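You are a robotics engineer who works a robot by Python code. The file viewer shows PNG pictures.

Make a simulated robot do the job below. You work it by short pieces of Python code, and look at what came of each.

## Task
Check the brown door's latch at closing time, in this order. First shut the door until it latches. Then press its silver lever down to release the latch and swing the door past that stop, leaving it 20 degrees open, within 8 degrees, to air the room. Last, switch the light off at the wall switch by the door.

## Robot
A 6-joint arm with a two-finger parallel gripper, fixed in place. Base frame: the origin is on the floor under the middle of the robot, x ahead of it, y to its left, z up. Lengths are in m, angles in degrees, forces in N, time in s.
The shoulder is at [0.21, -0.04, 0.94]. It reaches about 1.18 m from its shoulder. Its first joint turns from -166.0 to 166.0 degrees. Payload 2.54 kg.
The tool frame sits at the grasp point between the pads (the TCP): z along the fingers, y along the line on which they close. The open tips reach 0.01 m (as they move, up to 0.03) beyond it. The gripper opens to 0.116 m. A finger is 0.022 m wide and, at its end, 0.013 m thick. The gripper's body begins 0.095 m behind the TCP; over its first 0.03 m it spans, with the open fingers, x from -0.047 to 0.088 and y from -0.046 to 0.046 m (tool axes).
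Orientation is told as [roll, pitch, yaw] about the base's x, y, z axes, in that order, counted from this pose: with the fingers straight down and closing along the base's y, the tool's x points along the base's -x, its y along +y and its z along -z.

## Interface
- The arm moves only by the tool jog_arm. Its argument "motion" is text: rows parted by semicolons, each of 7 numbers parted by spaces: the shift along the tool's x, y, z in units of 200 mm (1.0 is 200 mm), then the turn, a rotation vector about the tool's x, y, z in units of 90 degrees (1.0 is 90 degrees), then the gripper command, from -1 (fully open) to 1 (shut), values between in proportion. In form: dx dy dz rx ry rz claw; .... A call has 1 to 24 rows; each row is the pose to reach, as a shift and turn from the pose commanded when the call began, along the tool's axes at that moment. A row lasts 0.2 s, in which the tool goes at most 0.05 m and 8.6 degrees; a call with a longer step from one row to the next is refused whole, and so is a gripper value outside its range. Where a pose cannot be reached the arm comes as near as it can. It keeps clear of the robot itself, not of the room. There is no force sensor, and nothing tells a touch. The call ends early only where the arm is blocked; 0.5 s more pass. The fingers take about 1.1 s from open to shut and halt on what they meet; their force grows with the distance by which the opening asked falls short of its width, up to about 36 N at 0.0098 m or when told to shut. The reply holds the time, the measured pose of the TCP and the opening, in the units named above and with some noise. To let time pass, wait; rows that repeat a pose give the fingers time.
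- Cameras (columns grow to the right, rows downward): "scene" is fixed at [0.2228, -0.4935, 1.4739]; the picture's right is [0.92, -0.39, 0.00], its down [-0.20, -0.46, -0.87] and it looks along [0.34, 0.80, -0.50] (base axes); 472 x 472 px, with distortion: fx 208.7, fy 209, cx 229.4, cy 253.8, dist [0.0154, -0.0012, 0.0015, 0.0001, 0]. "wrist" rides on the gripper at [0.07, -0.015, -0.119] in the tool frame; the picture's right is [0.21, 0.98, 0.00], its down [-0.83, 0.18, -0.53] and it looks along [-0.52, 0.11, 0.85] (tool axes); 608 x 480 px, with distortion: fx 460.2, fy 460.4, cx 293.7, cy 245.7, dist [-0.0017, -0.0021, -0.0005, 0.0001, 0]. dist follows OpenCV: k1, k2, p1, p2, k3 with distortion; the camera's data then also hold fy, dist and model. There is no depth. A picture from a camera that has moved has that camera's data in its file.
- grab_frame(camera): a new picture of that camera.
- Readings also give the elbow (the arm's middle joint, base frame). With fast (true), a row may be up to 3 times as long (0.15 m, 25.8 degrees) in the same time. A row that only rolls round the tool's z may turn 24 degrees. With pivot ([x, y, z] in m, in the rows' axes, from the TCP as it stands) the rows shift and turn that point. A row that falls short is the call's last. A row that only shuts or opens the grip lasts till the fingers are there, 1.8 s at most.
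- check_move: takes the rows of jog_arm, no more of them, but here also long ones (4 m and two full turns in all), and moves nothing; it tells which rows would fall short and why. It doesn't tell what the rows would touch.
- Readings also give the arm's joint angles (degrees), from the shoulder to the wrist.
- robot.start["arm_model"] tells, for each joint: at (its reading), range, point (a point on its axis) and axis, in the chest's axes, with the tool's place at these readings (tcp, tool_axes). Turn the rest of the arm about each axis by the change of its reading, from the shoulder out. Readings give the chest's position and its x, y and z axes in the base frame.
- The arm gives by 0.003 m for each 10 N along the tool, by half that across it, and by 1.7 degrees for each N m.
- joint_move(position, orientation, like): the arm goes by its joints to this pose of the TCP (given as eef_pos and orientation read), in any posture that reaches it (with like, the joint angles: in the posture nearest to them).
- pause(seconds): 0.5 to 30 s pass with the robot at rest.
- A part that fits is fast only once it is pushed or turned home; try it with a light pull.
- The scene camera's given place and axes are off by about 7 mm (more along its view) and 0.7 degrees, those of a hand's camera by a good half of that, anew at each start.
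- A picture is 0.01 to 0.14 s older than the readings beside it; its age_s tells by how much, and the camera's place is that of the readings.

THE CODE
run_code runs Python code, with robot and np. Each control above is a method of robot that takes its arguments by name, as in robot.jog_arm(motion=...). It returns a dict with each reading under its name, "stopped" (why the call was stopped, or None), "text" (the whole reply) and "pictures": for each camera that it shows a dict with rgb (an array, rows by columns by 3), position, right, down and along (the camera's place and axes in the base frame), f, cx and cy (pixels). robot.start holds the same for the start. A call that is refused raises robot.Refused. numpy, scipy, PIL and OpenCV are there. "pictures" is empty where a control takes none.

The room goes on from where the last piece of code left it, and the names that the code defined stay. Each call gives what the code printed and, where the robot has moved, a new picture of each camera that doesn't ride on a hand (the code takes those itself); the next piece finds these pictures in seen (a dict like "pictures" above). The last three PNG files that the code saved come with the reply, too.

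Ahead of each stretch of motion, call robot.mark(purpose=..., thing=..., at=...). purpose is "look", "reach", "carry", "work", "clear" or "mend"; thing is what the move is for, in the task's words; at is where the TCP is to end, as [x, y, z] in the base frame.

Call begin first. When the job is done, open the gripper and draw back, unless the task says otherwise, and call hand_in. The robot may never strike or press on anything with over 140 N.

Request:
begin()

```text
The code runs in /workdir/runs/start0.
time_s: 0.0
eef_pos: [0.4534, 0.2189, 1.3754]
orientation: [0.1, -0.1, 0.1]
opening: 0.1161
joint angles: [-46.7, -7.5, 0.0, 52.4, 0.1, 89.9, 46.7]
elbow: [0.1728, -0.0839, 1.3812]
chest position: [0.2105, -0.0001, 0.9398]
chest axes: [[1.0, 0.0004, -0.0006], [-0.0004, 1.0, -0.0002], [0.0006, 0.0002, 1.0]]
at 0 s; pictures: scene
```

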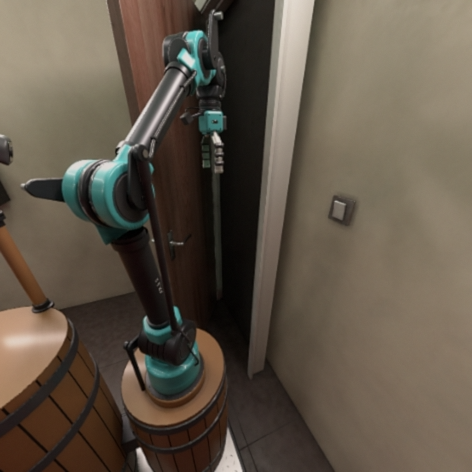

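```python
from PIL import Image
import cv2, json
print(robot.start.keys())
for k,v in robot.start.items():
    if k!='pictures': print(k, v)
s=robot.grab_frame(camera='scene'); w=robot.grab_frame(camera='wrist')
print(s.keys()); print(w['text'])
for r in (s,w):
    for k,p in r['pictures'].items():
        print(k,{a:b for a,b in p.items() if a!='rgb'})
S0=s['pictures']['scene']; W0=w['pictures']['wrist']
Image.fromarray(S0['rgb']).resize((1416,1416),Image.LANCZOS).save('s0.png')
Image.fromarray(W0['rgb']).resize((1216,960),Image.LANCZOS).save('w0.png')
```

```text
dict_keys(['stopped', 'text', 'time_s', 'eef_pos', 'orientation', 'opening', 'joint angles', 'elbow', 'chest position', 'chest axes', 'pictures', 'arm_model'])
stopped None
text time_s: 0.0
eef_pos: [0.4534, 0.2189, 1.3754]
orientation: [0.1, -0.1, 0.1]
opening: 0.1161
joint angles: [-46.7, -7.5, 0.0, 52.4, 0.1, 89.9, 46.7]
elbow: [0.1728, -0.0839, 1.3812]
chest position: [0.2105, -0.0001, 0.9398]
chest axes: [[1.0, 0.0004, -0.0006], [-0.0004, 1.0, -0.0002], [0.0006, 0.0002, 1.0]]
time_s 0.0
eef_pos [0.4534, 0.2189, 1.3754]
orientation [0.1, -0.1, 0.1]
opening 0.1161
joint angles [-46.7, -7.5, 0.0, 52.4, 0.1, 89.9, 46.7]
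elbow [0.1728, -0.0839, 1.3812]
chest position [0.2105, -0.0001, 0.9398]
chest axes [[1.0, 0.0004, -0.0006], [-0.0004, 1.0, -0.0002], [0.0006, 0.0002, 1.0]]
arm_model {'at': [-46.73, -7.51, 0.0, 52.36, 0.07, 89.93, 46.69], 'range': [[-164.0, 164.0], [-52.0, 84.0], [0.0, 0.0], [28.0, 167.0], [-164.0, 164.0], [-115.0, 115.0], [-172.0, 172.0]], 'point': [[-0.0004, -0.0402, -0.1592], [-0.0005, -0.0402, 0.0008], [-0.0126, -0.0529, 0.1332], [-0.0406, -0.0826, 0.4422], [0.1735, 0.145, 0.6834], [0.2421, 0.2178, 0.6835], [0.2421, 0.2179, 0.6185]], 'axis': [[0.0006, 0.0002, -1.0], [0.0, 0.0, 0.0], [0.0, 0.0, 0.0], [0.0, 0.0, 0.0], [0.6855, 0.7281, 0.0005], [-0.7281, 0.6855, 0.001], [0.0005, 0.002, -1.0]], 'slides': [False, False, False, False, False, False, False], 'tcp': [0.2422, 0.2183, 0.4385], 'tool_axes': [[-1.0, -0.0007, -0.0005], [-0.0007, 1.0, 0.002], [0.0005, 0.002, -1.0]]}
dict_keys(['stopped', 'text', 'taken', 'pictures'])
taken
scene {'position': array([ 0.2228, -0.4935,  1.4739]), 'right': array([ 0.9196, -0.3928,  0.    ]), 'down': array([-0.197 , -0.4612, -0.8652]), 'along': array([ 0.3399,  0.7956, -0.5015]), 'f': 208.7, 'cx': 229.4, 'cy': 253.8, 'fy': 209.0, 'dist': array([ 0.0154, -0.0012,  0.0015,  0.0001,  0.    ]), 'model': 'radial', 'age_s': 0.045}
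wrist {'position': array([0.3827, 0.204 , 1.495 ]), 'right': array([-0.2146,  0.9767,  0.0023]), 'down': array([0.8261, 0.1803, 0.5339]), 'along': array([ 0.521 ,  0.1165, -0.8456]), 'f': 460.2, 'cx': 293.7, 'cy': 245.7, 'fy': 460.4, 'dist': array([-0.0017, -0.0021, -0.0005,  0.0001,  0.    ]), 'model': 'radial', 'age_s': 0.053}
at 0 s; pictures: s0.png, w0.png
```

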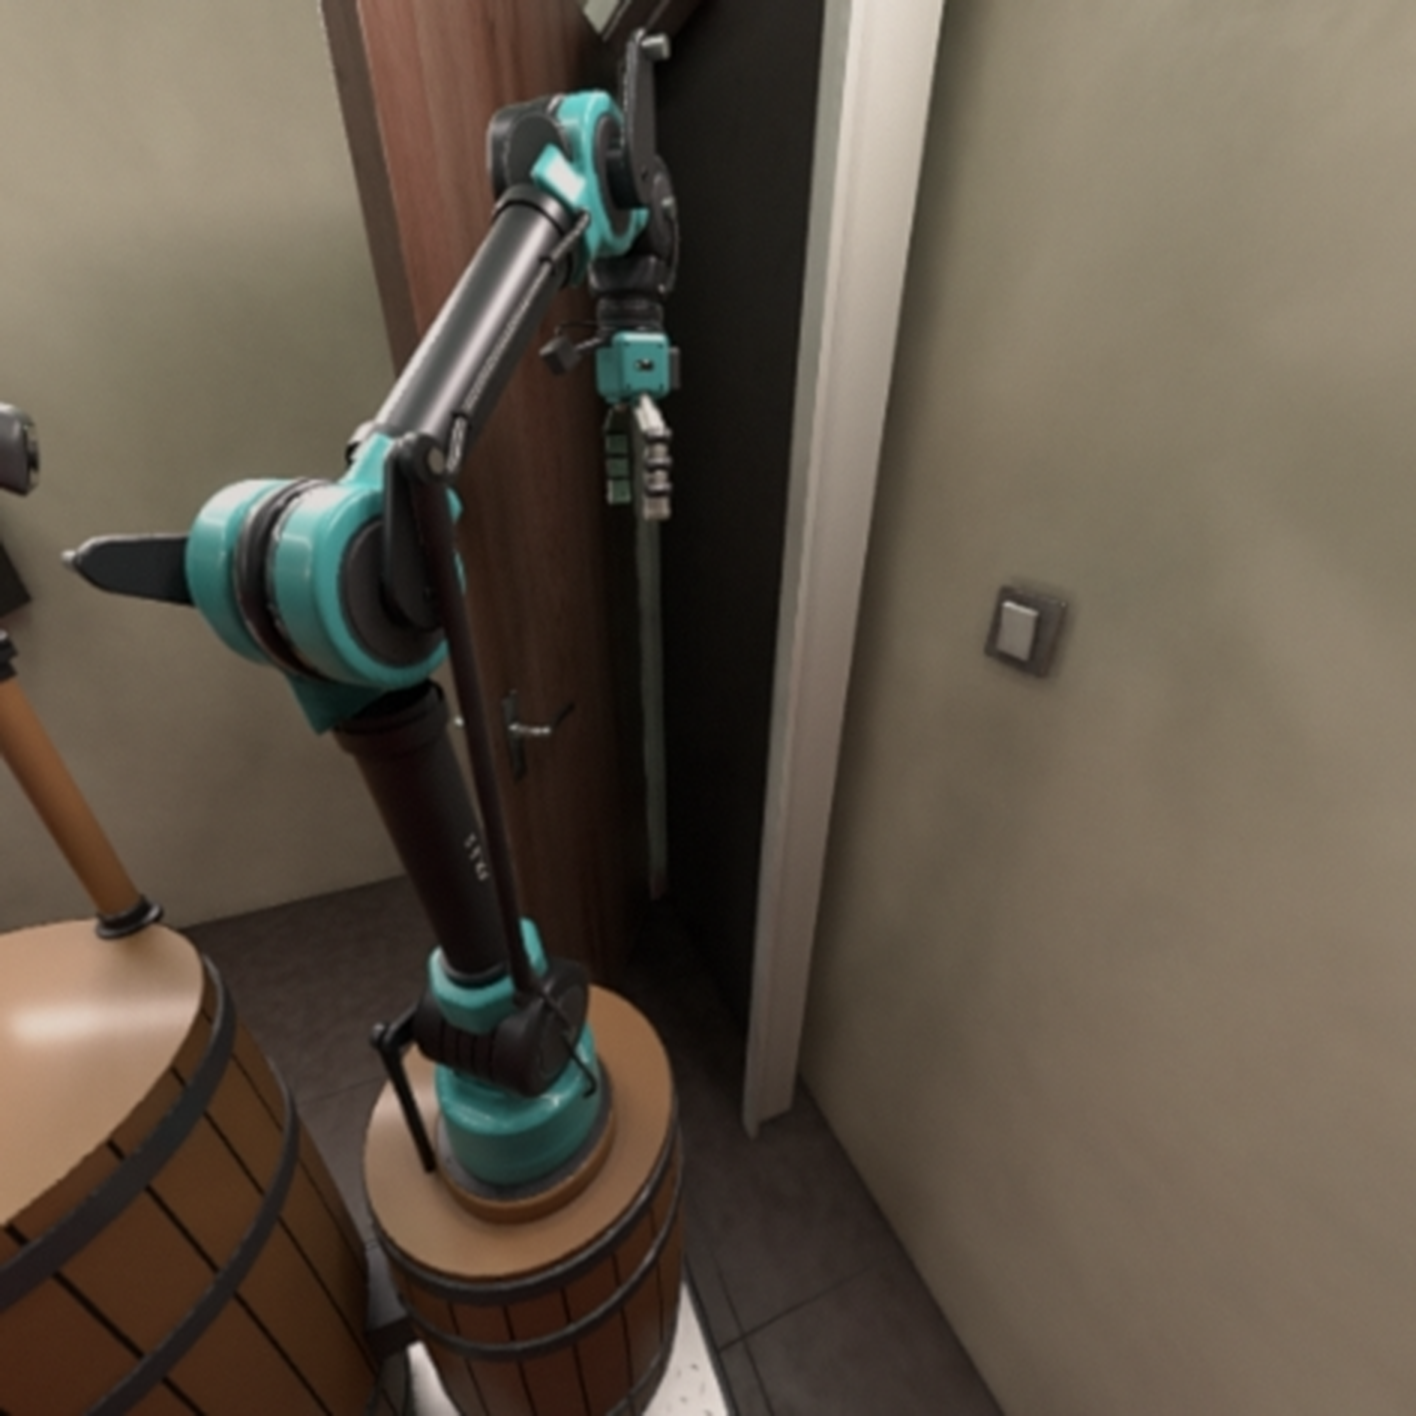

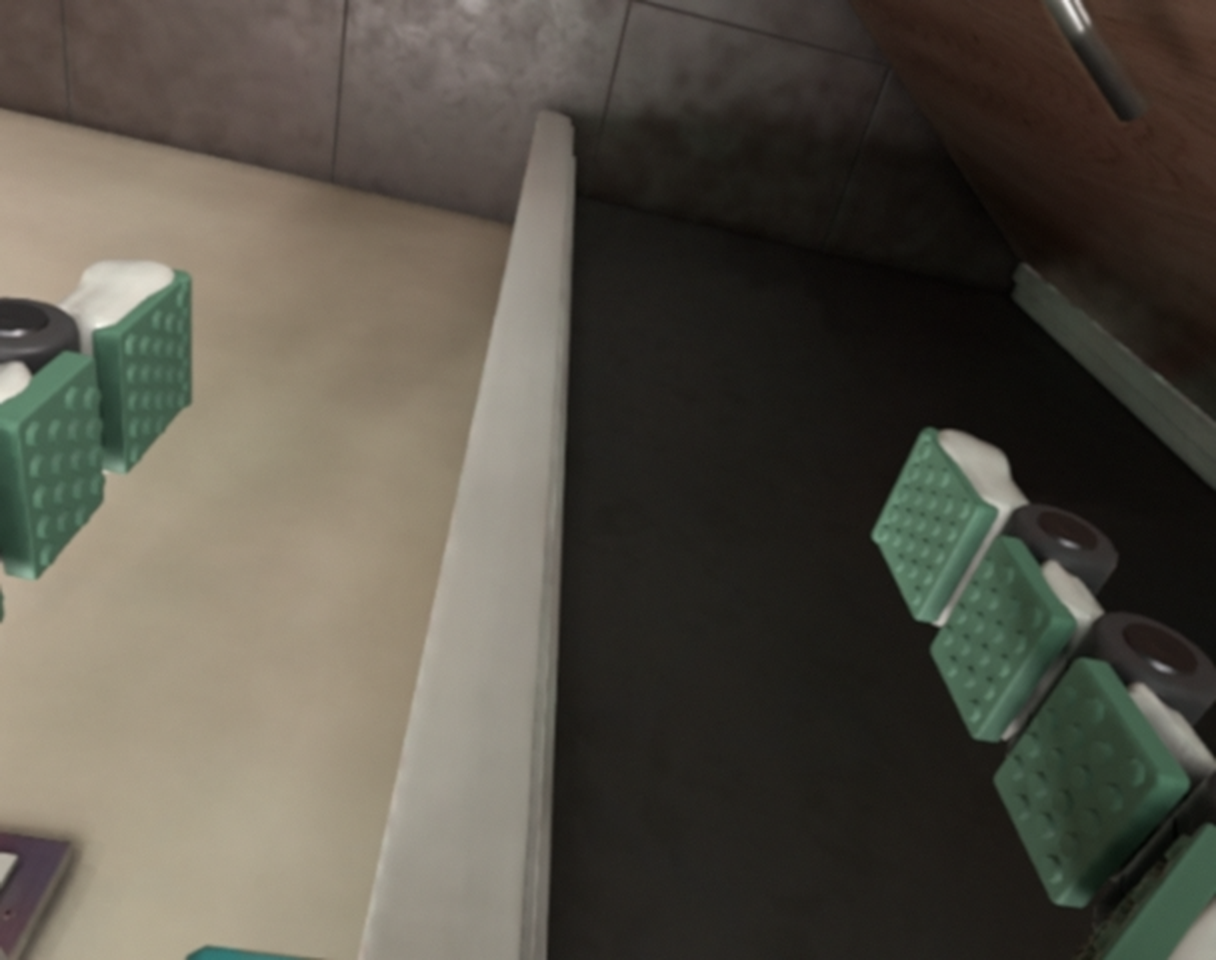

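```python
def ray(P,u,v):
    K=np.array([[P['f'],0,P['cx']],[0,P['fy'],P['cy']],[0,0,1]])
    n=cv2.undistortPoints(np.array([[[u,v]]],float),K,np.array(P['dist'],float))[0,0]
    d=n[0]*P['right']+n[1]*P['down']+P['along']
    return d/np.linalg.norm(d)
def hit(P,u,v,ax=2,val=0):
    d=ray(P,u,v); t=(val-P['position'][ax])/d[ax]; return P['position']+t*d
def proj(P,X):
    X=np.atleast_2d(X)-P['position']
    c=np.stack([X@P['right'],X@P['down'],X@P['along']],1)
    K=np.array([[P['f'],0,P['cx']],[0,P['fy'],P['cy']],[0,0,1]])
    return cv2.projectPoints(c,np.zeros(3),np.zeros(3),K,np.array(P['dist'],float))[0][:,0]
def tri(obs):
    A=np.zeros((3,3));b=np.zeros(3)
    for P,u,v in obs:
        d=ray(P,u,v);M=np.eye(3)-np.outer(d,d);A+=M;b+=M@P['position']
    X=np.linalg.solve(A,b)
    return X,[np.round(proj(P,X)[0]-[u,v],1) for P,u,v in obs]
def crop(P,x0,y0,x1,y1,name,sc=6,gamma=1.0,grid=10):
    rgb=P['rgb'] if isinstance(P,dict) else P
    a=(255*(rgb[y0:y1,x0:x1]/255.)**gamma).astype(np.uint8)
    a=cv2.resize(a,None,fx=sc,fy=sc,interpolation=cv2.INTER_CUBIC)
    a=np.ascontiguousarray(a)
    if grid:
        for x in range((x0//grid+1)*grid,x1,grid):
            X=int((x-x0+.5)*sc); cv2.line(a,(X,0),(X,8),(255,255,0),1); cv2.putText(a,str(x),(X-12,20),0,.35,(255,255,0),1)
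        for y in range((y0//grid+1)*grid,y1,grid):
            Y=int((y-y0+.5)*sc); cv2.line(a,(0,Y),(8,Y),(255,255,0),1); cv2.putText(a,str(y),(10,Y+4),0,.35,(255,255,0),1)
    Image.fromarray(a).save(name)
def avg(cam,n=8):
    fr=[robot.grab_frame(camera=cam)['pictures'][cam] for i in range(n)]
    P=dict(fr[-1]); P['rgb']=np.mean([f['rgb'] for f in fr],0).round().astype(np.uint8)
    for k in ('position','right','down','along'):
        P[k]=np.mean([f[k] for f in fr],0)
    return P
S0=avg('scene');W0=avg('wrist')
np.set_printoptions(precision=4,suppress=True)
crop(S0,130,200,240,330,'a.png',sc=9,gamma=.6)
crop(S0,310,180,375,240,'b.png',sc=14,gamma=.8)
crop(W0,400,0,608,260,'c.png',sc=4,gamma=.6,grid=20)
for n,(u,v) in dict(jamb_front=(752/3,1136/3),jamb_wall=(793/3,1110/3),wall1=(803/3,1080/3),wall2=(1000/3,1410/3),far=(657/3,897/3),sidewall=(190/3,927/3),sidewall2=(405/3,876/3)).items():
    print(n,hit(S0,u,v))
for n,(u,v) in dict(w1=(0,54),w2=(255,112),j1=(270,55),j2=(286,60),back1=(290,98),back2=(505,146),farj=(511,131),door1=(425,0),door2=(508,128)).items():
    print(n,hit(W0,u,v))
```

```text
jamb_front [0.6822 0.2077 0.    ]
jamb_wall [0.8011 0.2229 0.    ]
wall1 [0.8639 0.2782 0.    ]
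wall2 [ 0.8535 -0.3464  0.    ]
far [0.7616 1.0388 0.    ]
sidewall [-0.6604  1.5039  0.    ]
sidewall2 [-0.0238  1.4952  0.    ]
w1 [ 0.8215 -0.6108  0.    ]
w2 [0.8297 0.1771 0.    ]
j1 [0.6489 0.1921 0.    ]
j2 [0.6525 0.2427 0.    ]
back1 [0.7617 0.2787 0.    ]
back2 [0.762  1.0231 0.    ]
farj [0.7098 1.019  0.    ]
door1 [0.4077 0.5996 0.    ]
door2 [0.7026 1.0046 0.    ]
at 0 s; pictures: a.png, b.png, c.png
```

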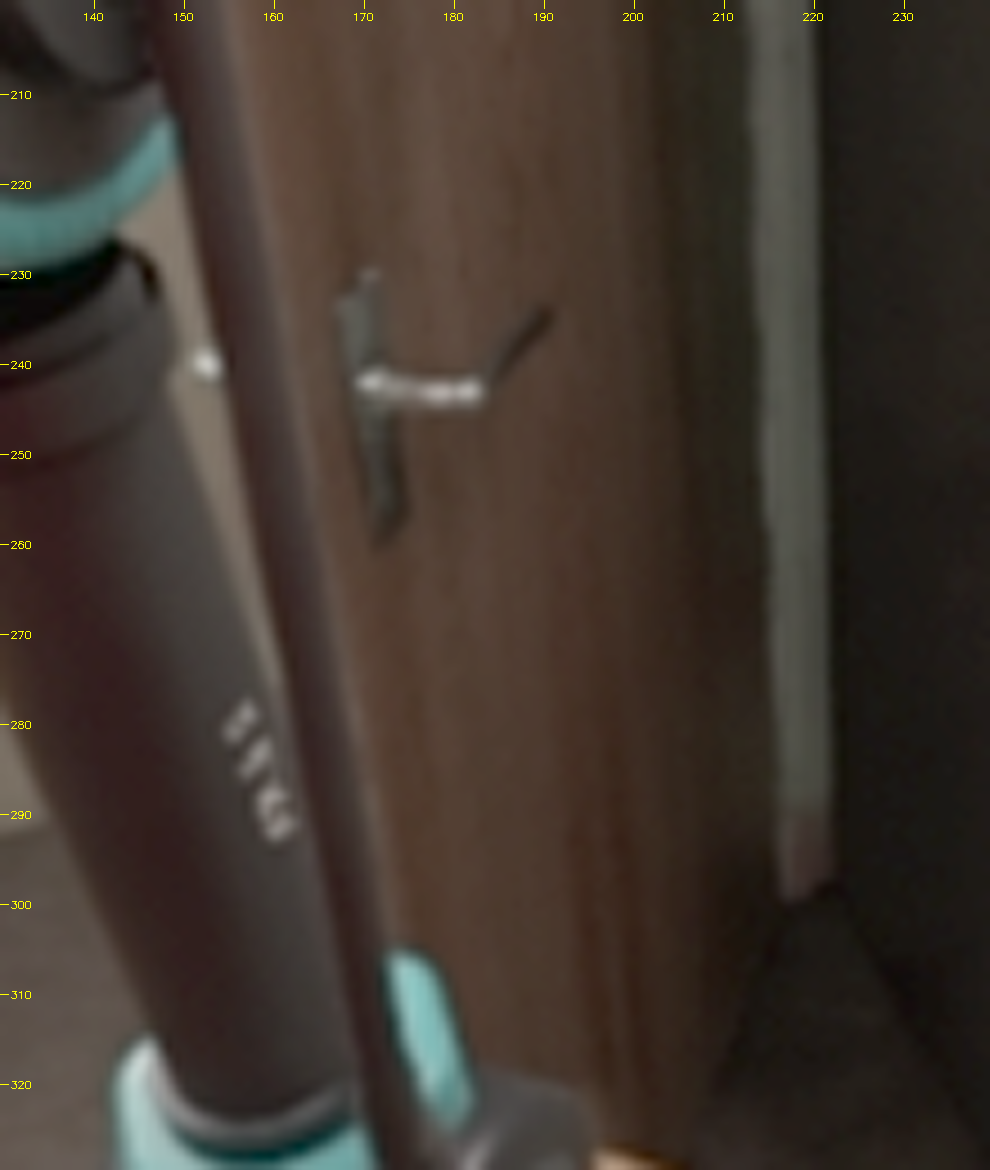

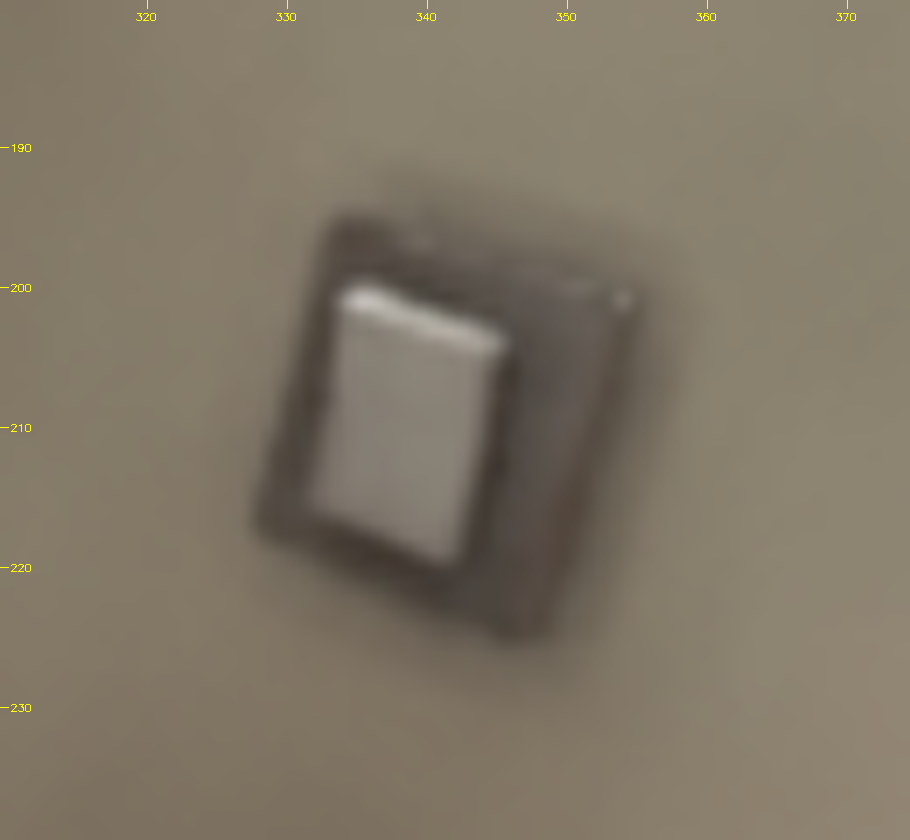

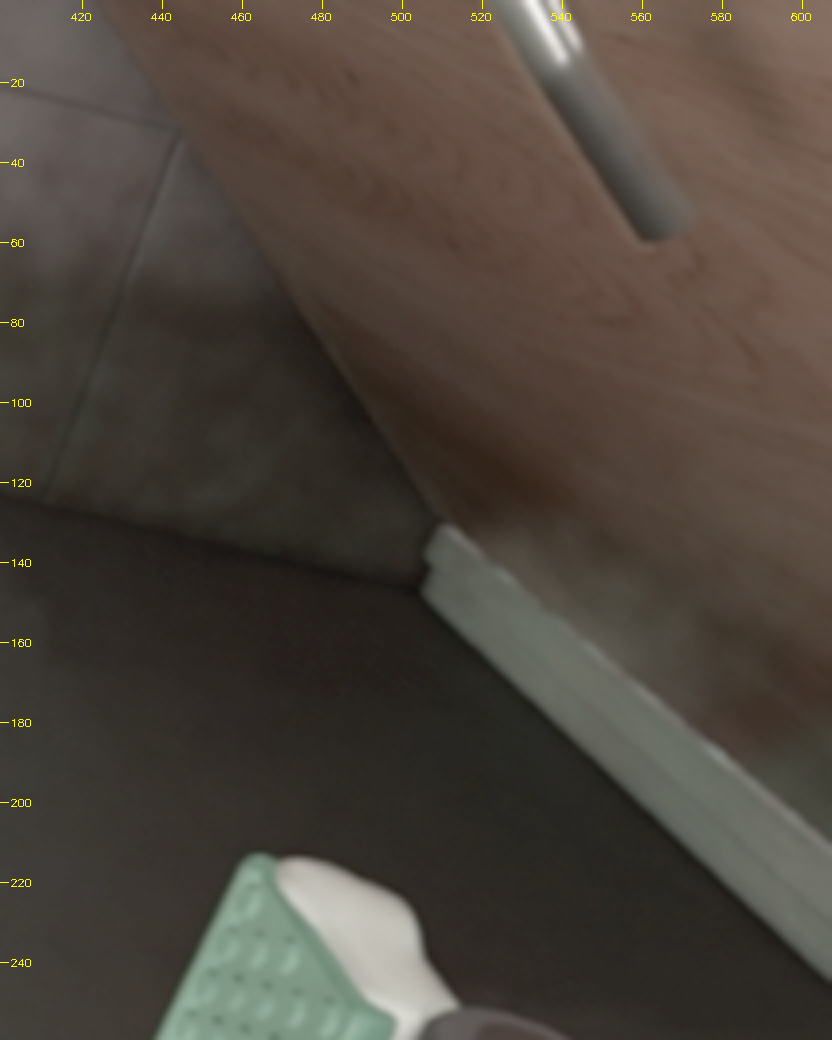

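```python
print('lever tip',tri([(S0,190.5,234),(W0,566,55)]))
print('far jamb foot',tri([(S0,222.5,297),(W0,505,147)]))
print('near jamb foot',tri([(S0,251,378.5),(W0,286,60)]))
crop(S0,90,0,260,150,'a.png',sc=7,gamma=.6)
crop(W0,0,380,120,480,'b.png',sc=8,gamma=.8)
crop(W0,230,30,330,130,'c.png',sc=9,gamma=.6,grid=10)
```

```text
lever tip (array([0.4127, 0.4712, 1.032 ]), [array([-1.6, -0. ]), array([-6.4,  7.7])])
far jamb foot (array([0.7632, 0.9841, 0.0677]), [array([-1.5,  0.3]), array([-3.1,  4.2])])
near jamb foot (array([ 0.6823,  0.2386, -0.056 ]), [array([-2.7,  0.6]), array([-3.,  6.])])
at 0 s; pictures: a.png, b.png, c.png
```

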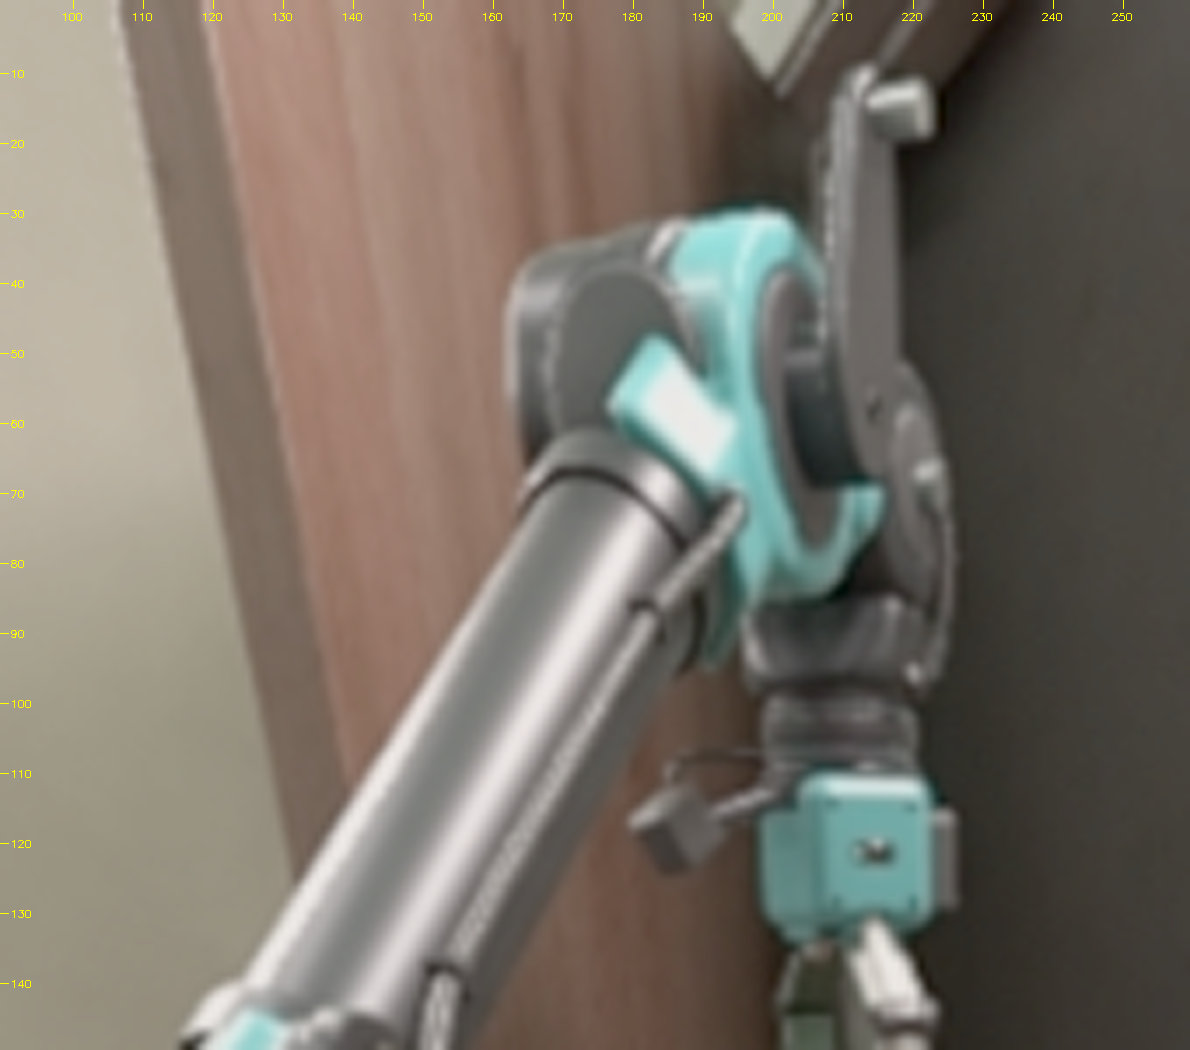

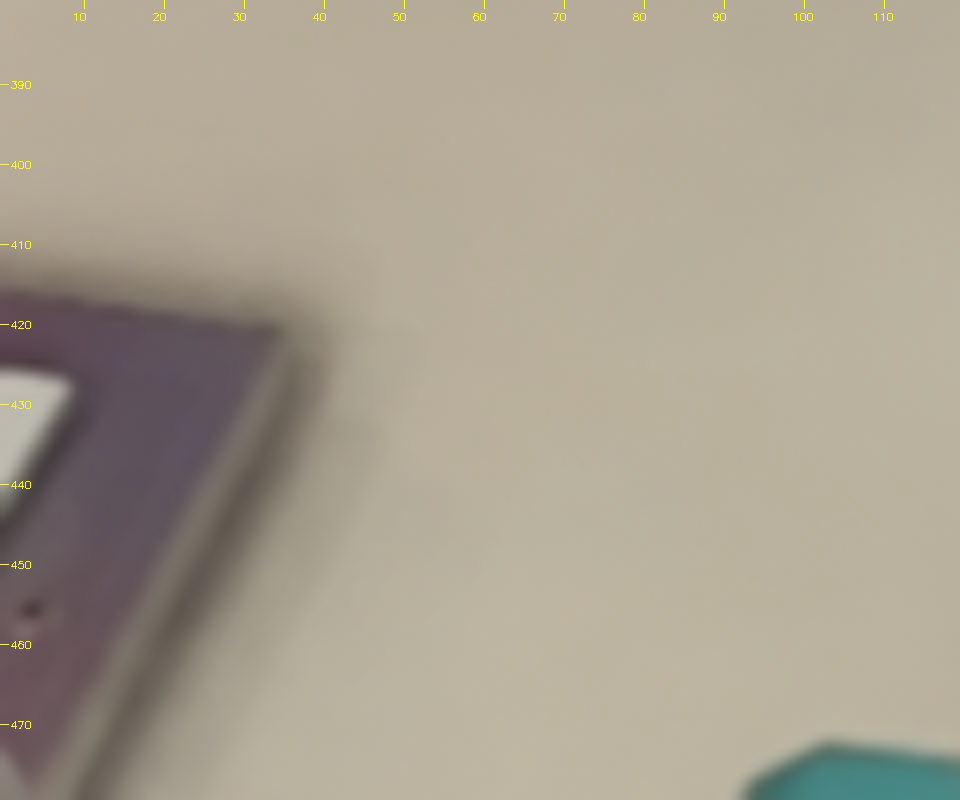

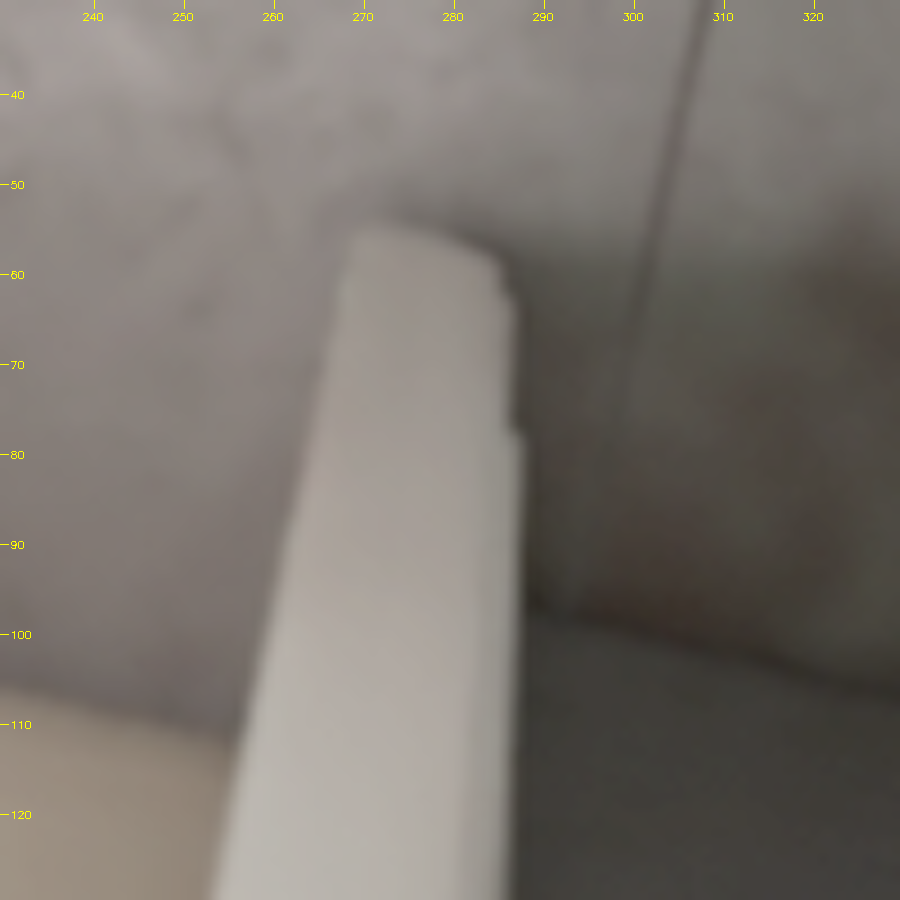

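```python
def inter_plane(P,u,v,p0,n):
    d=ray(P,u,v); t=((p0-P['position'])@n)/(d@n); return P['position']+t*d
a=hit(W0,425,0,2,0.008); b=hit(W0,508,128,2,0.008)
t=(a-b);t/=np.linalg.norm(t); n=np.array([t[1],-t[0],0]); print(a,b,t,n,np.degrees(np.arctan2(-t[0],-t[1])))
for nm,(u,v) in dict(edge_top=(119,0),edge_mid=(139.5,110),plate_top=(169.5,231),plate_bot=(173.5,259.5),spindle=(170.5,242),doortop1=(194,3),doortop2=(200,13)).items():
    print(nm,inter_plane(S0,u,v,a,n))
for nm,(u,v) in dict(e1=(106,0),e2=(131.5,122),f1=(119,0),f2=(139.5,110)).items():
    d=ray(S0,u,v);print(nm,np.degrees(np.arctan2(d[1],d[0])))
print('switch corner',tri([(S0,327.5,217),(W0,35,420.5)]))
print('rocker corner',tri([(S0,331.5,216),(W0,9,427)]))
print('tcp proj',proj(S0,[0.4534,0.2189,1.3754]), proj(S0,[[0.4534,0.2189-.058,1.3654],[0.4534,0.2189+.058,1.3654]]))
crop(S0,180,100,250,190,'a.png',sc=11,gamma=.8)
# big barrel and mast
for nm,(u,v) in dict(mastfoot=(43,305),barreledge=(68,330),).items():
    print(nm,hit(S0,u,v,2,0.76),hit(S0,u,v,2,0.9))
```

```text
[0.4076 0.5975 0.008 ] [0.7009 1.0003 0.008 ] [-0.5886 -0.8084  0.    ] [-0.8084  0.5886  0.    ] 36.05825280573064
edge_top [0.2805 0.423  1.7882]
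edge_mid [0.2811 0.4238 1.5386]
plate_top [0.3221 0.48   1.0604]
plate_bot [0.3195 0.4765 0.9006]
spindle [0.3181 0.4746 1.004 ]
doortop1 [0.6453 0.9239 2.    ]
doortop2 [0.6936 0.9903 1.9947]
e1 88.48514127684892
e2 88.41847471710321
f1 86.39733465288627
f2 86.36055275923123
switch corner (array([0.8303, 0.0334, 1.2025]), [array([-1.4,  1.7]), array([-3.9,  7.5])])
rocker corner (array([0.8275, 0.0147, 1.2137]), [array([-1.3,  1.5]), array([-3.6,  6.6])])
tcp proj [[209.0097 166.835 ]] [[215.0174 172.7149]
 [204.0225 167.723 ]]
mastfoot [-0.299   0.5436  0.76  ] [-0.1966  0.3402  0.9   ]
barreledge [-0.1587  0.3238  0.76  ] [-0.0839  0.1636  0.9   ]
at 0 s; pictures: a.png
```

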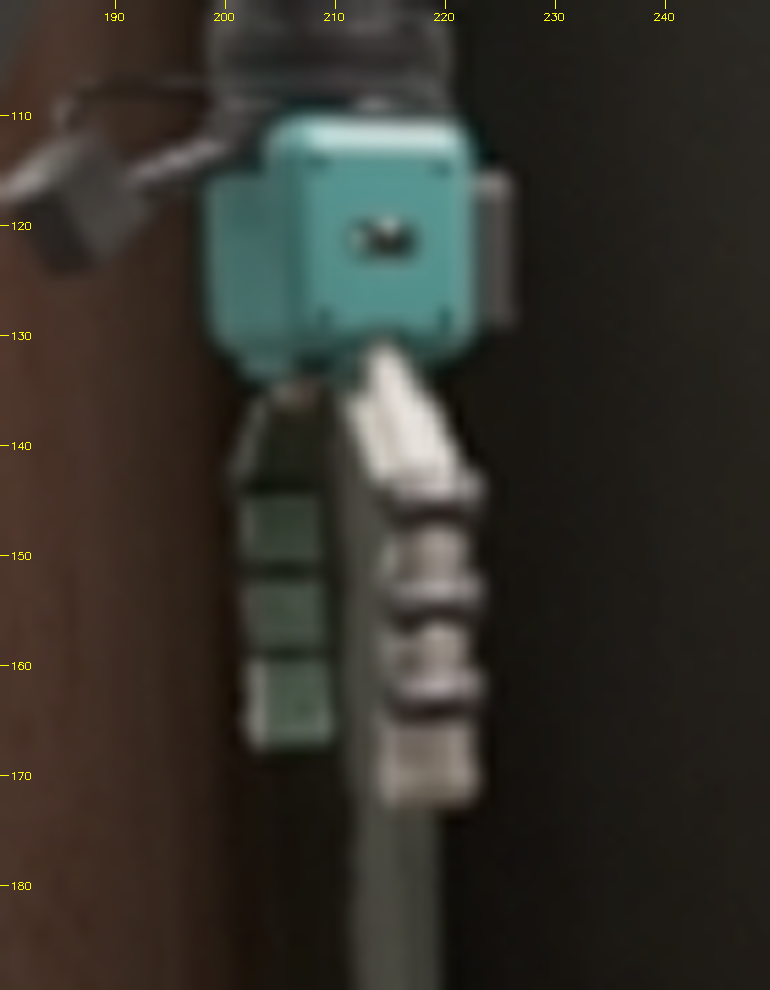

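```python
from scipy.spatial.transform import Rotation as Rot, Slerp
Rbase=np.diag([-1.,1,-1]); Z=np.array([0,0,1.])
def R_of(o): return Rot.from_euler('xyz',o,degrees=True).as_matrix()@Rbase
def o_of(R): return Rot.from_matrix(R@Rbase).as_euler('xyz',degrees=True)
def rv(ax,deg): return Rot.from_rotvec(np.radians(deg)*np.array(ax,float)/np.linalg.norm(ax)).as_matrix()
cmd=dict(p=np.array([0.4531,0.2185,1.376]),R=R_of([0,0,0]),g=-1.)
def rows(poses,base=None):
    base=base or cmd; out=[]
    for p,R,g in poses:
        d=base['R'].T@(p-base['p'])/0.2; r=Rot.from_matrix(base['R'].T@R).as_rotvec(degrees=True)/90
        out.append(' '.join('%.5f'%x for x in [*d,*r,g]))
    return '; '.join(out)
SH=np.array([0.21,-0.04,0.94]); L1,L2,L3,L4=0.446,0.395,0.1,0.245
def ik(p,R):
    w=p-L4*R[:,2]; d=w-SH; az=np.arctan2(d[1],d[0]); er=np.array([np.cos(az),np.sin(az),0]); el=np.cross(Z,er)
    r=np.hypot(d[0],d[1])-L3; h=d[2]; D=np.hypot(r,h); a=np.arctan2(r,h)
    q2=a-np.arccos(np.clip((L1**2+D*D-L2**2)/(2*L1*D),-1,1)); q4=a+np.arccos(np.clip((L2**2+D*D-L1**2)/(2*L2*D),-1,1))
    z=R[:,2]; q6=np.arccos(z@er); q5=np.arctan2(z@el,-z[2])
    ax=rv(er,np.degrees(q5))@el
    q7=np.arctan2(np.cross(ax,R[:,1])@z,ax@R[:,1])
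    elbow=SH+L1*(np.sin(q2)*er+np.cos(q2)*Z)
    return np.degrees([-az,q2,q4,q5,q6,q7]),elbow,w-L3*er,w
print(ik(cmd['p'],cmd['R']))
H=np.array([0.665,1.02,0])
def door_ax(th):
    th=np.radians(th); return np.array([np.sin(th),np.cos(th),0]),np.array([np.cos(th),-np.sin(th),0])
def graspR(th,al,be,phi=0):
    t,m=door_ax(th); al,be=np.radians([al,be])
    z=np.cos(be)*(np.cos(al)*m-np.sin(al)*Z)+np.sin(be)*t; y=np.sin(al)*m+np.cos(al)*Z
    return rv(m,-phi)@np.stack([np.cross(y,z),y,z],1)
def leverP(th,phi=0,s=0.07,rs=0.665,off=0.055,h=1.005):
    t,m=door_ax(th); return H-rs*t-off*m+h*Z+rv(m,-phi)@(s*t)
for al,be in [(0,35),(25,30),(30,40),(40,30),(45,20)]:
    print(al,be)
    for th,phi in [(36,0),(20,0),(0,0),(0,40),(20,40)]:
        p=leverP(th,phi);R=graspR(th,al,be,phi); q,e,w0,w=ik(p,R)
        print('  ',th,phi,p.round(3),q.round(0),w.round(2))
al,be=30,35
ps=[(np.array([0.15,0.3,1.3]),R_of([0,0,0]),-1)]+[(leverP(th,phi),graspR(th,al,be,phi),-1) for th,phi in [(36,0),(20,0),(10,0),(0,0),(0,40),(20,40),(20,0)]]
print(robot.check_move(motion=rows(ps))['text'])
```

```text
(array([-46.7585,  -7.684 ,  52.7657,   0.    ,  90.    ,  46.7585]), array([ 0.1691, -0.0834,  1.382 ]), array([0.3846, 0.1457, 1.621 ]), array([0.4531, 0.2185, 1.621 ]))
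0 35
   36 0 [0.271 0.571 1.005] [-107.   38.  137.  -90.  108.  180.] [0.03 0.58 1.  ]
   20 0 [0.41  0.48  1.005] [-95.  22. 152. -90.  80. 180.] [0.17 0.42 1.  ]
   0 0 [0.61  0.425 1.005] [ -58.   16.  157.  -90.   23. -180.] [0.41 0.28 1.  ]
   0 40 [0.61  0.409 0.96 ] [-60.  10. 146. -53.  38. 114.] [0.41 0.3  1.05]
   20 40 [0.404 0.464 0.96 ] [-94.  18. 143. -68.  86. 144.] [0.18 0.43 1.05]
25 30
   36 0 [0.271 0.571 1.005] [-105.   30.  126.  -67.  107. -160.] [0.04 0.58 1.09]
   20 0 [0.41  0.48  1.005] [ -93.   12.  135.  -68.   81. -170.] [0.19 0.43 1.09]
   0 0 [0.61  0.425 1.005] [-59.   4. 137. -48.  33. 157.] [0.42 0.3  1.09]
   0 40 [0.61  0.409 0.96 ] [-63.  10. 134. -47.  61. 126.] [0.42 0.37 1.11]
   20 40 [0.404 0.464 0.96 ] [-90.  18. 131. -53.  97. 156.] [0.21 0.5  1.11]
30 40
   36 0 [0.271 0.571 1.005] [-106.   25.  128.  -67.   97. -157.] [0.05 0.54 1.1 ]
   20 0 [0.41  0.48  1.005] [ -91.    7.  136.  -66.   69. -169.] [0.2  0.39 1.1 ]
   0 0 [0.61  0.425 1.005] [-52.   2. 137. -19.  24. 131.] [0.45 0.27 1.1 ]
   0 40 [0.61  0.409 0.96 ] [-59.   6. 129. -32.  56. 118.] [0.45 0.35 1.13]
   20 40 [0.404 0.464 0.96 ] [-88.  12. 128. -45.  88. 158.] [0.23 0.46 1.13]
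40 30
   36 0 [0.271 0.571 1.005] [-103.   25.  121.  -56.  100. -150.] [0.07 0.57 1.14]
   20 0 [0.41  0.48  1.005] [ -89.    6.  128.  -55.   75. -167.] [0.22 0.42 1.14]
   0 0 [0.61  0.425 1.005] [-55.   1. 128. -25.  38. 143.] [0.45 0.3  1.14]
   0 40 [0.61  0.409 0.96 ] [-62.  11. 126. -37.  70. 128.] [0.45 0.4  1.14]
   20 40 [0.404 0.464 0.96 ] [-86.  17. 124. -41.  99. 162.] [0.25 0.51 1.14]
45 20
   36 0 [0.271 0.571 1.005] [-101.   26.  116.  -47.  104. -148.] [0.09 0.6  1.17]
   20 0 [0.41  0.48  1.005] [ -88.    8.  123.  -48.   83. -167.] [0.23 0.46 1.17]
   0 0 [0.61  0.425 1.005] [-58.   2. 123. -30.  50. 151.] [0.45 0.34 1.17]
   0 40 [0.61  0.409 0.96 ] [-64.  16. 126. -43.  82. 134.] [0.45 0.45 1.14]
   20 40 [0.404 0.464 0.96 ] [-85.  22. 123. -39. 109. 164.] [0.27 0.56 1.14]
would fall short: row 2, 3, 4, 8 (row 2: joint 6 at its end (1 is at the shoulder); short by 0.148 m and 43.0 degrees; another posture of the arm reaches the last pose)
at 0 s; pictures: scene
```

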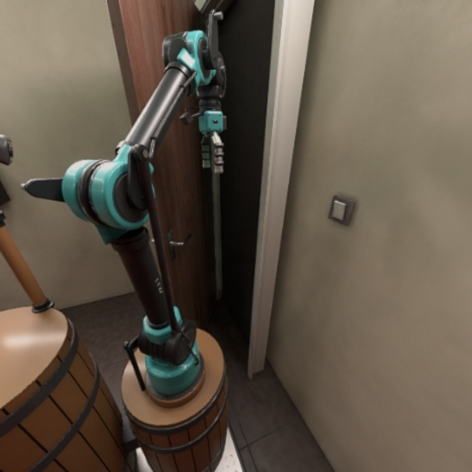

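```python
rim=[(0,312),(15,308),(30,306),(55,310),(63,317),(67,326),(66,338),(62,350),(50,367),(35,383),(18,397),(2,408)]
for h in (0.8,0.9,0.95,1.0,1.05):
    P=np.array([hit(S0,u,v,2,h) for u,v in rim])[:,:2]
    A=np.c_[2*P,np.ones(len(P))];c=np.linalg.lstsq(A,(P**2).sum(1),rcond=None)[0]
    print(h,c[:2],np.sqrt(c[2]+c[0]**2+c[1]**2),'mast',hit(S0,43,305,2,h))
for u,v in [(43,305),(0,230),(10,200),(13,150)]:
    d=ray(S0,u,v);print(np.degrees(np.arctan2(d[1],d[0])),hit(S0,u,v,1,0.2))
FL=np.diag([-1.,-1,1])
def gR(th,al,be,phi=0): return graspR(th,al,be,phi)@FL
al,be=25,35
t,m=door_ax(36)
G=leverP(36)
A_p=G-0.14*t-0.05*m+0.08*Z; A_R=gR(36,35,45)
print(A_p,ik(A_p,A_R))
ps=[(np.array([0.22,0.29,1.27]),Slerp([0,1],Rot.from_matrix([cmd['R'],A_R]))(.6).as_matrix(),-1),(A_p,A_R,-1)]+[(leverP(th,phi),gR(th,al,be,phi),-1) for th,phi in [(36,0),(20,0),(10,0),(0,0),(0,45),(20,45),(20,0)]]
for p,R,g in ps: print(p,ik(p,R)[0].round(0),ik(p,R)[3].round(2))
print(robot.check_move(motion=rows(ps))['text'])
```

```text
0.8 [-0.4024  0.2436] 0.2667754742659249 mast [-0.2697  0.4855  0.8   ]
0.9 [-0.3096  0.1342] 0.22718866995283402 mast [-0.1966  0.3402  0.9   ]
0.95 [-0.2632  0.0795] 0.20739526779628797 mast [-0.1601  0.2676  0.95  ]
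1.0 [-0.2169  0.0248] 0.187601865639742 mast [-0.1236  0.195   1.    ]
1.05 [-0.1705 -0.0299] 0.16780846348319586 mast [-0.087   0.1223  1.05  ]
116.70617395805735 [-0.1261  0.2     0.9965]
116.42556417286353 [-0.1218  0.2     1.2544]
113.07240326916474 [-0.0726  0.2     1.3265]
109.43336155261335 [-0.0219  0.2     1.4364]
[0.148  0.4871 1.085 ] (array([-120.6399,   13.0177,  118.7799,  -65.2263,  104.5589,   32.9584]), array([0.1588, 0.0464, 1.3745]), array([-0.0176,  0.3443,  1.1844]), array([-0.0686,  0.4303,  1.1844]))
[0.22 0.29 1.27] [-114.  -15.   78.  -38.  108.   65.] [0.06 0.3  1.45]
[0.148  0.4871 1.085 ] [-121.   13.  119.  -65.  105.   33.] [-0.07  0.43  1.18]
[0.2708 0.571  1.005 ] [-106.   29.  128.  -69.  103.   20.] [0.04 0.56 1.09]
[0.4098 0.4797 1.005 ] [-92.  10. 137. -69.  76.  10.] [0.19 0.41 1.09]
[0.5075 0.4436 1.005 ] [-76.   3. 138. -64.  51.  -2.] [0.3  0.34 1.09]
[0.61  0.425 1.005] [-56.   4. 138. -41.  27. -31.] [0.43 0.28 1.09]
[0.61   0.4045 0.9555] [-62.   9. 132. -42.  60. -62.] [0.43 0.37 1.11]
[0.4028 0.4604 0.9555] [-89.  16. 130. -49.  95. -28.] [0.22 0.49 1.11]
[0.4098 0.4797 1.005 ] [-92.  10. 137. -69.  76.  10.] [0.19 0.41 1.09]
every row is in reach
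at 0 s; pictures: scene
```

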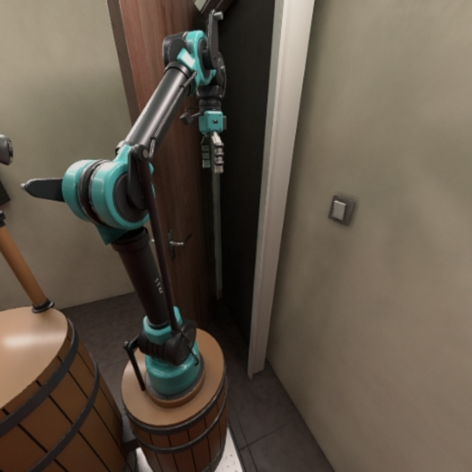

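```python
def fk(q):
    q1,q2,q4,q5,q6,q7=q; az=np.radians(-q1); er=np.array([np.cos(az),np.sin(az),0]); el=np.cross(Z,er)
    a,b=np.radians([q2,q4]); w=SH+(L1*np.sin(a)+L2*np.sin(b)+L3)*er+(L1*np.cos(a)+L2*np.cos(b))*Z
    R5=rv(er,q5); ax=R5@el; z=rv(ax,q6)@er; y=rv(z,q7)@ax
    return w+L4*z,np.stack([np.cross(y,z),y,z],1)
print(fk(ik(A_p,A_R)[0]),A_p,A_R)
CAMP=np.array([0.07,-0.015,-0.119]); CAMR=R_of([0.0,0,0]).T@np.stack([W0['right'],W0['down'],W0['along']],1)
def camat(p,R):
    P=dict(W0);P['position']=p+R@CAMP;M=R@CAMR;P['right'],P['down'],P['along']=M.T;return P
def spheres(p,R,op=0.116):
    q,e,w0,w=ik(p,R); S=[]
    for s in np.linspace(0,1,6): S.append((e+(w0-e)*s,0.065,'fore'))
    S+= [(w,0.06,'wrist'),(p-0.19*R[:,2],0.05,'wrist2'),(p-0.125*R[:,2],0.06,'body'),(p+R@CAMP,0.03,'cam')]
    for sg in (-1,1):
        for zz,r in ((0.012,0.012),(-0.02,0.016),(-0.05,0.018)): S.append((p+R@np.array([0,sg*(op/2+0.008),zz]),r,'finger'))
    return S
def door_clear(p,R,th,op=0.116,Wd=0.745):
    t,m=door_ax(th); out=[]
    for c,r,nm in spheres(p,R,op):
        a=-(c-H)@t; b=(c-H)@m
        out.append((np.hypot(max(a-Wd,0,-a),max(-b,0,b-0.04))-r,nm))
    return min(out)
print('model free edge',H-0.745*t)
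from scipy.special import comb
def bez(C,s):
    C=np.array(C,float);n=len(C)-1
    return sum(comb(n,i)*s**i*(1-s)**(n-i)*C[i] for i in range(n+1))
q0=ik(cmd['p'],cmd['R'])[0]
qA=np.array([-111.,13,115,-52,97,22])
pA,RA=fk(qA); print(pA,o_of(RA),'rel to grasp',(pA-G)@t,(pA-G)@m,(pA-G)[2])
C=[q0,[-75,-24,66,0,92,42],[-116,-22,92,-8,94,30],qA]
for s in np.linspace(0,1,13):
    q=bez(C,s);p,R=fk(q);print(q.round(0),p.round(3),door_clear(p,R,36,0.116-0.05*s))
P=camat(pA,RA)
print(proj(P,[G,leverP(36,s=0),leverP(36,s=0.12),leverP(36,s=0,off=0),H-0.745*t+1.005*Z]))
```

```text
(array([0.148 , 0.4871, 1.085 ]), array([[ 0.053 , -0.464 ,  0.8842],
       [-0.9125,  0.3371,  0.2316],
       [-0.4056, -0.8192, -0.4056]])) [0.148  0.4871 1.085 ] [[ 0.053  -0.464   0.8842]
 [-0.9125  0.3371  0.2316]
 [-0.4056 -0.8192 -0.4056]]
model free edge [0.2271 0.4173 0.    ]
[0.1995 0.522  1.0579] [-51.1527 -13.0398  91.8445] rel to grasp -0.0814703499618978 -0.02889000788538612 0.05292209063480491
[-47.  -8.  53.   0.  90.  47.] [0.453 0.218 1.376] (np.float64(0.19691344422509285), 'cam')
[-54. -11.  56.  -0.  91.  45.] [0.409 0.234 1.351] (np.float64(0.15237340850115977), 'finger')
[-62. -14.  60.  -1.  91.  44.] [0.369 0.248 1.323] (np.float64(0.10667943699908385), 'finger')
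[-69. -16.  65.  -2.  92.  42.] [0.332 0.262 1.291] (np.float64(0.07044808484713551), 'finger')
[-77. -17.  70.  -4.  92.  40.] [0.299 0.277 1.259] (np.float64(0.048098773532370895), 'wrist')
[-84. -17.  75.  -6.  93.  38.] [0.269 0.292 1.226] (np.float64(0.02955313390542591), 'wrist')
[-91. -17.  80. -10.  93.  36.] [0.242 0.309 1.193] (np.float64(0.02677306011084242), 'body')
[-98. -15.  86. -14.  94.  33.] [0.22  0.33  1.163] (np.float64(0.029614986863353565), 'body')
[-103.  -12.   92.  -19.   94.   31.] [0.201 0.355 1.135] (np.float64(0.031507488366301115), 'body')
[-107.   -7.   97.  -25.   95.   29.] [0.188 0.386 1.111] (np.float64(0.016429696587314645), 'finger')
[-110.   -2.  103.  -33.   96.   26.] [0.182 0.425 1.09 ] (np.float64(-0.010799830977593641), 'finger')
[-111.    5.  109.  -42.   96.   24.] [0.185 0.47  1.073] (np.float64(0.01819009535683019), 'finger')
[-111.   13.  115.  -52.   97.   22.] [0.2   0.522 1.058] (np.float64(0.0408232536193046), 'finger')
[[ 283.1814  195.4209]
 [ 353.8005  127.5708]
 [ 251.5011  225.8569]
 [ 287.6714    5.5376]
 [ 419.039  -236.4987]]
at 0 s; pictures: none, as the robot has not moved
```

```python
for az in (115,125,135,145):
    ps=[(*fk([-80,-18,58,0,90,40]),-1),(*fk([-110,-12,80,0,90,30]),-1),(*fk([-az,-12,80,0,90,30]),-1)]
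    print(az,robot.check_move(motion=rows(ps))['text'])
er=np.array([np.cos(np.radians(46.7)),np.sin(np.radians(46.7)),0]);el=np.cross(Z,er)
for off in (0,0.05): print('spike',inter_plane(S0,22,186,SH+off*el,el)-np.array([0.1728,-0.0839,1.3812]))
qA=np.array([-111.,14,113,-42,93,22])
pA,RA=fk(qA); print(pA,o_of(RA),'rel to grasp',(pA-G)@t,(pA-G)@m,(pA-G)[2])
C=[q0,[-75,-24,53,0,90,42],[-112,-26,55,0,90,35],[-114,-8,95,-8,90,28],qA]
for s in np.linspace(0,1,13):
    q=bez(C,s);p,R=fk(q);print(q.round(0),p.round(3),door_clear(p,R,36,0.116-0.05*s))
P=camat(pA,RA)
print(proj(P,[G,leverP(36,s=0),leverP(36,s=0.12),leverP(36,s=0,off=0),H-0.745*t+1.005*Z]))
```

```text
115 every row is in reach
125 every row is in reach
135 would fall short: row 3 (row 3: the arm would meet the robot's body; short by 0.051 m and 7.0 degrees; no clear posture reaches the last pose from here; it does with the tool turned by [-13.0, 7.0, 0.0] degrees about the base axes)
145 would fall short: row 3 (row 3: the arm would meet the robot's body; short by 0.118 m and 17.0 degrees; no clear posture reaches the last pose from here; it does with the tool turned by [-13.0, 27.0, 0.0] degrees about the base axes)
spike [-0.0753 -0.0755  0.0366]
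spike [-0.0948 -0.0233  0.0278]
[0.1626 0.5402 1.0366] [-40.5509 -12.392   92.4416] rel to grasp -0.0884237751423743 -0.06942991040360764 0.03159213719200027
[-47.  -8.  53.   0.  90.  47.] [0.453 0.218 1.376] (np.float64(0.19691344422509285), 'cam')
[-56. -13.  53.  -0.  90.  45.] [0.386 0.226 1.368] (np.float64(0.13749511812335882), 'finger')
[-66. -16.  54.  -0.  90.  43.] [0.329 0.23  1.357] (np.float64(0.09808285149402474), 'finger')
[-76. -18.  56.  -1.  90.  41.] [0.282 0.236 1.342] (np.float64(0.09111270220239985), 'finger')
[-85. -19.  58.  -1.  90.  39.] [0.242 0.247 1.323] (np.float64(0.0876992293525529), 'body')
[-93. -19.  63.  -3.  90.  37.] [0.208 0.265 1.299] (np.float64(0.08063926118934275), 'body')
[-99. -17.  68.  -5.  90.  35.] [0.177 0.291 1.27 ] (np.float64(0.0782949790517114), 'body')
[-104.  -15.   75.   -8.   90.   33.] [0.15  0.324 1.234] (np.float64(0.07421359099435171), 'body')
[-108.  -11.   82.  -11.   91.   31.] [0.13  0.362 1.193] (np.float64(0.06926184939923101), 'finger')
[-111.   -6.   90.  -17.   91.   28.] [0.119 0.404 1.148] (np.float64(0.05106706082668783), 'finger')
[-112.    0.   98.  -23.   91.   26.] [0.12  0.448 1.104] (np.float64(0.05437008999207828), 'finger')
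[-112.    7.  106.  -32.   92.   24.] [0.136 0.494 1.064] (np.float64(0.07075526978112312), 'finger')
[-111.   14.  113.  -42.   93.   22.] [0.163 0.54  1.037] (np.float64(0.07957931717359752), 'finger')
[[ 165.1994  141.4078]
 [ 221.4884   52.5924]
 [ 139.6559  181.7312]
 [ 138.6426  -78.883 ]
 [ 229.1336 -382.3541]]
at 0 s; pictures: scene
```

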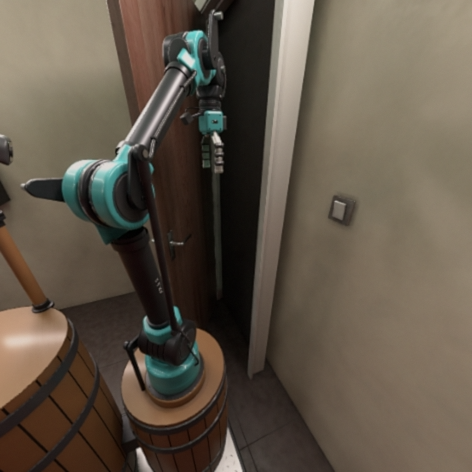

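```python
def resample(fn,vmax=0.04,wmax=6.5,ease=True,N=400):
    ss=np.linspace(0,1,N);P=[fn(s) for s in ss]
    c=[0]
    for a,b in zip(P[:-1],P[1:]):
        c.append(c[-1]+max(np.linalg.norm(a[0]-b[0])/vmax,np.degrees(Rot.from_matrix(a[1].T@b[1]).magnitude())/wmax,1e-9))
    c=np.array(c);tot=c[-1]
    n=int(np.ceil(tot+(1.0 if ease else 0)))
    w=np.ones(n)
    if ease and n>2: w[0]=w[-1]=0.5
    u=np.cumsum(w)/w.sum()*tot
    return [fn(np.interp(x,c,ss)) for x in u]
LOG=[]
def go(poses,show=True):
    r=robot.jog_arm(motion=rows(poses))
    cmd['p'],cmd['R'],cmd['g']=poses[-1]
    p=np.array(r['eef_pos']);R=R_of(r['orientation'])
    LOG.append((cmd['p'].copy(),cmd['R'].copy(),p,R,r['opening']))
    if show:
        print(r['text']);print('stopped',r['stopped'],'err mm',(p-cmd['p'])*1000,'rot',Rot.from_matrix(R@cmd['R'].T).as_rotvec(degrees=True))
    return r
def gof(op): return 1-2*op/0.116
C=[q0,[-77,-24,53,0,90,42],[-116,-26,55,0,90,35],[-119,-8,95,-10,90,28],qA]
def f1(s):
    s*=0.66;p,R=fk(bez(C,s));return p,R,gof(0.116-0.056*s/0.66)
ps=resample(f1)
print(len(ps),min(door_clear(p,R,36,(1-g)*0.058) for p,R,g in ps))
P=camat(*ps[-1][:2]);print(ps[-1][0],proj(P,[G,leverP(36,s=0),leverP(36,s=0.12),leverP(36,s=0,off=0),H-0.745*t+1.005*Z,H]))
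ck=robot.check_move(motion=rows(ps))['text'];print(ck)
if 'every row' in ck:
    robot.mark(purpose='reach',thing="the brown door's silver lever",at=[float(x) for x in G.round(3)])
    r=go(ps)
    W1=avg('wrist');S1=avg('scene')
    crop(W1,0,0,608,480,'a.png',sc=2,gamma=.8,grid=50)
    crop(S1,60,60,300,320,'b.png',sc=4,gamma=.8,grid=20)
```

```text
15 (np.float64(0.08785949842020657), 'body')
[0.1107 0.3545 1.1972] [[158.7309 285.737 ]
 [194.6891 244.3165]
 [136.7021 311.1139]
 [141.5142 205.4064]
 [187.2503 139.8348]
 [193.9162 177.6276]]
every row is in reach
time_s: 4.2
eef_pos: [0.1118, 0.3554, 1.1989]
orientation: [-10.5, -5.5, 81.0]
opening: 0.0599
joint angles: [-111.2, -10.9, 0.0, 80.9, -11.9, 90.6, 30.6]
elbow: [0.2421, -0.116, 1.3759]
joints allow a turn about the tool's z of: [140.0, -200.0]
chest position: [0.2104, -0.0, 0.9398]
chest axes: [[1.0, 0.0, -0.0004], [0.0, 1.0, -0.0004], [0.0004, 0.0004, 1.0]]
stopped None err mm [1.109  0.9264 1.7032] rot [-0.0414  0.043  -0.0216]
at 4 s; pictures: scene, a.png, b.png
```

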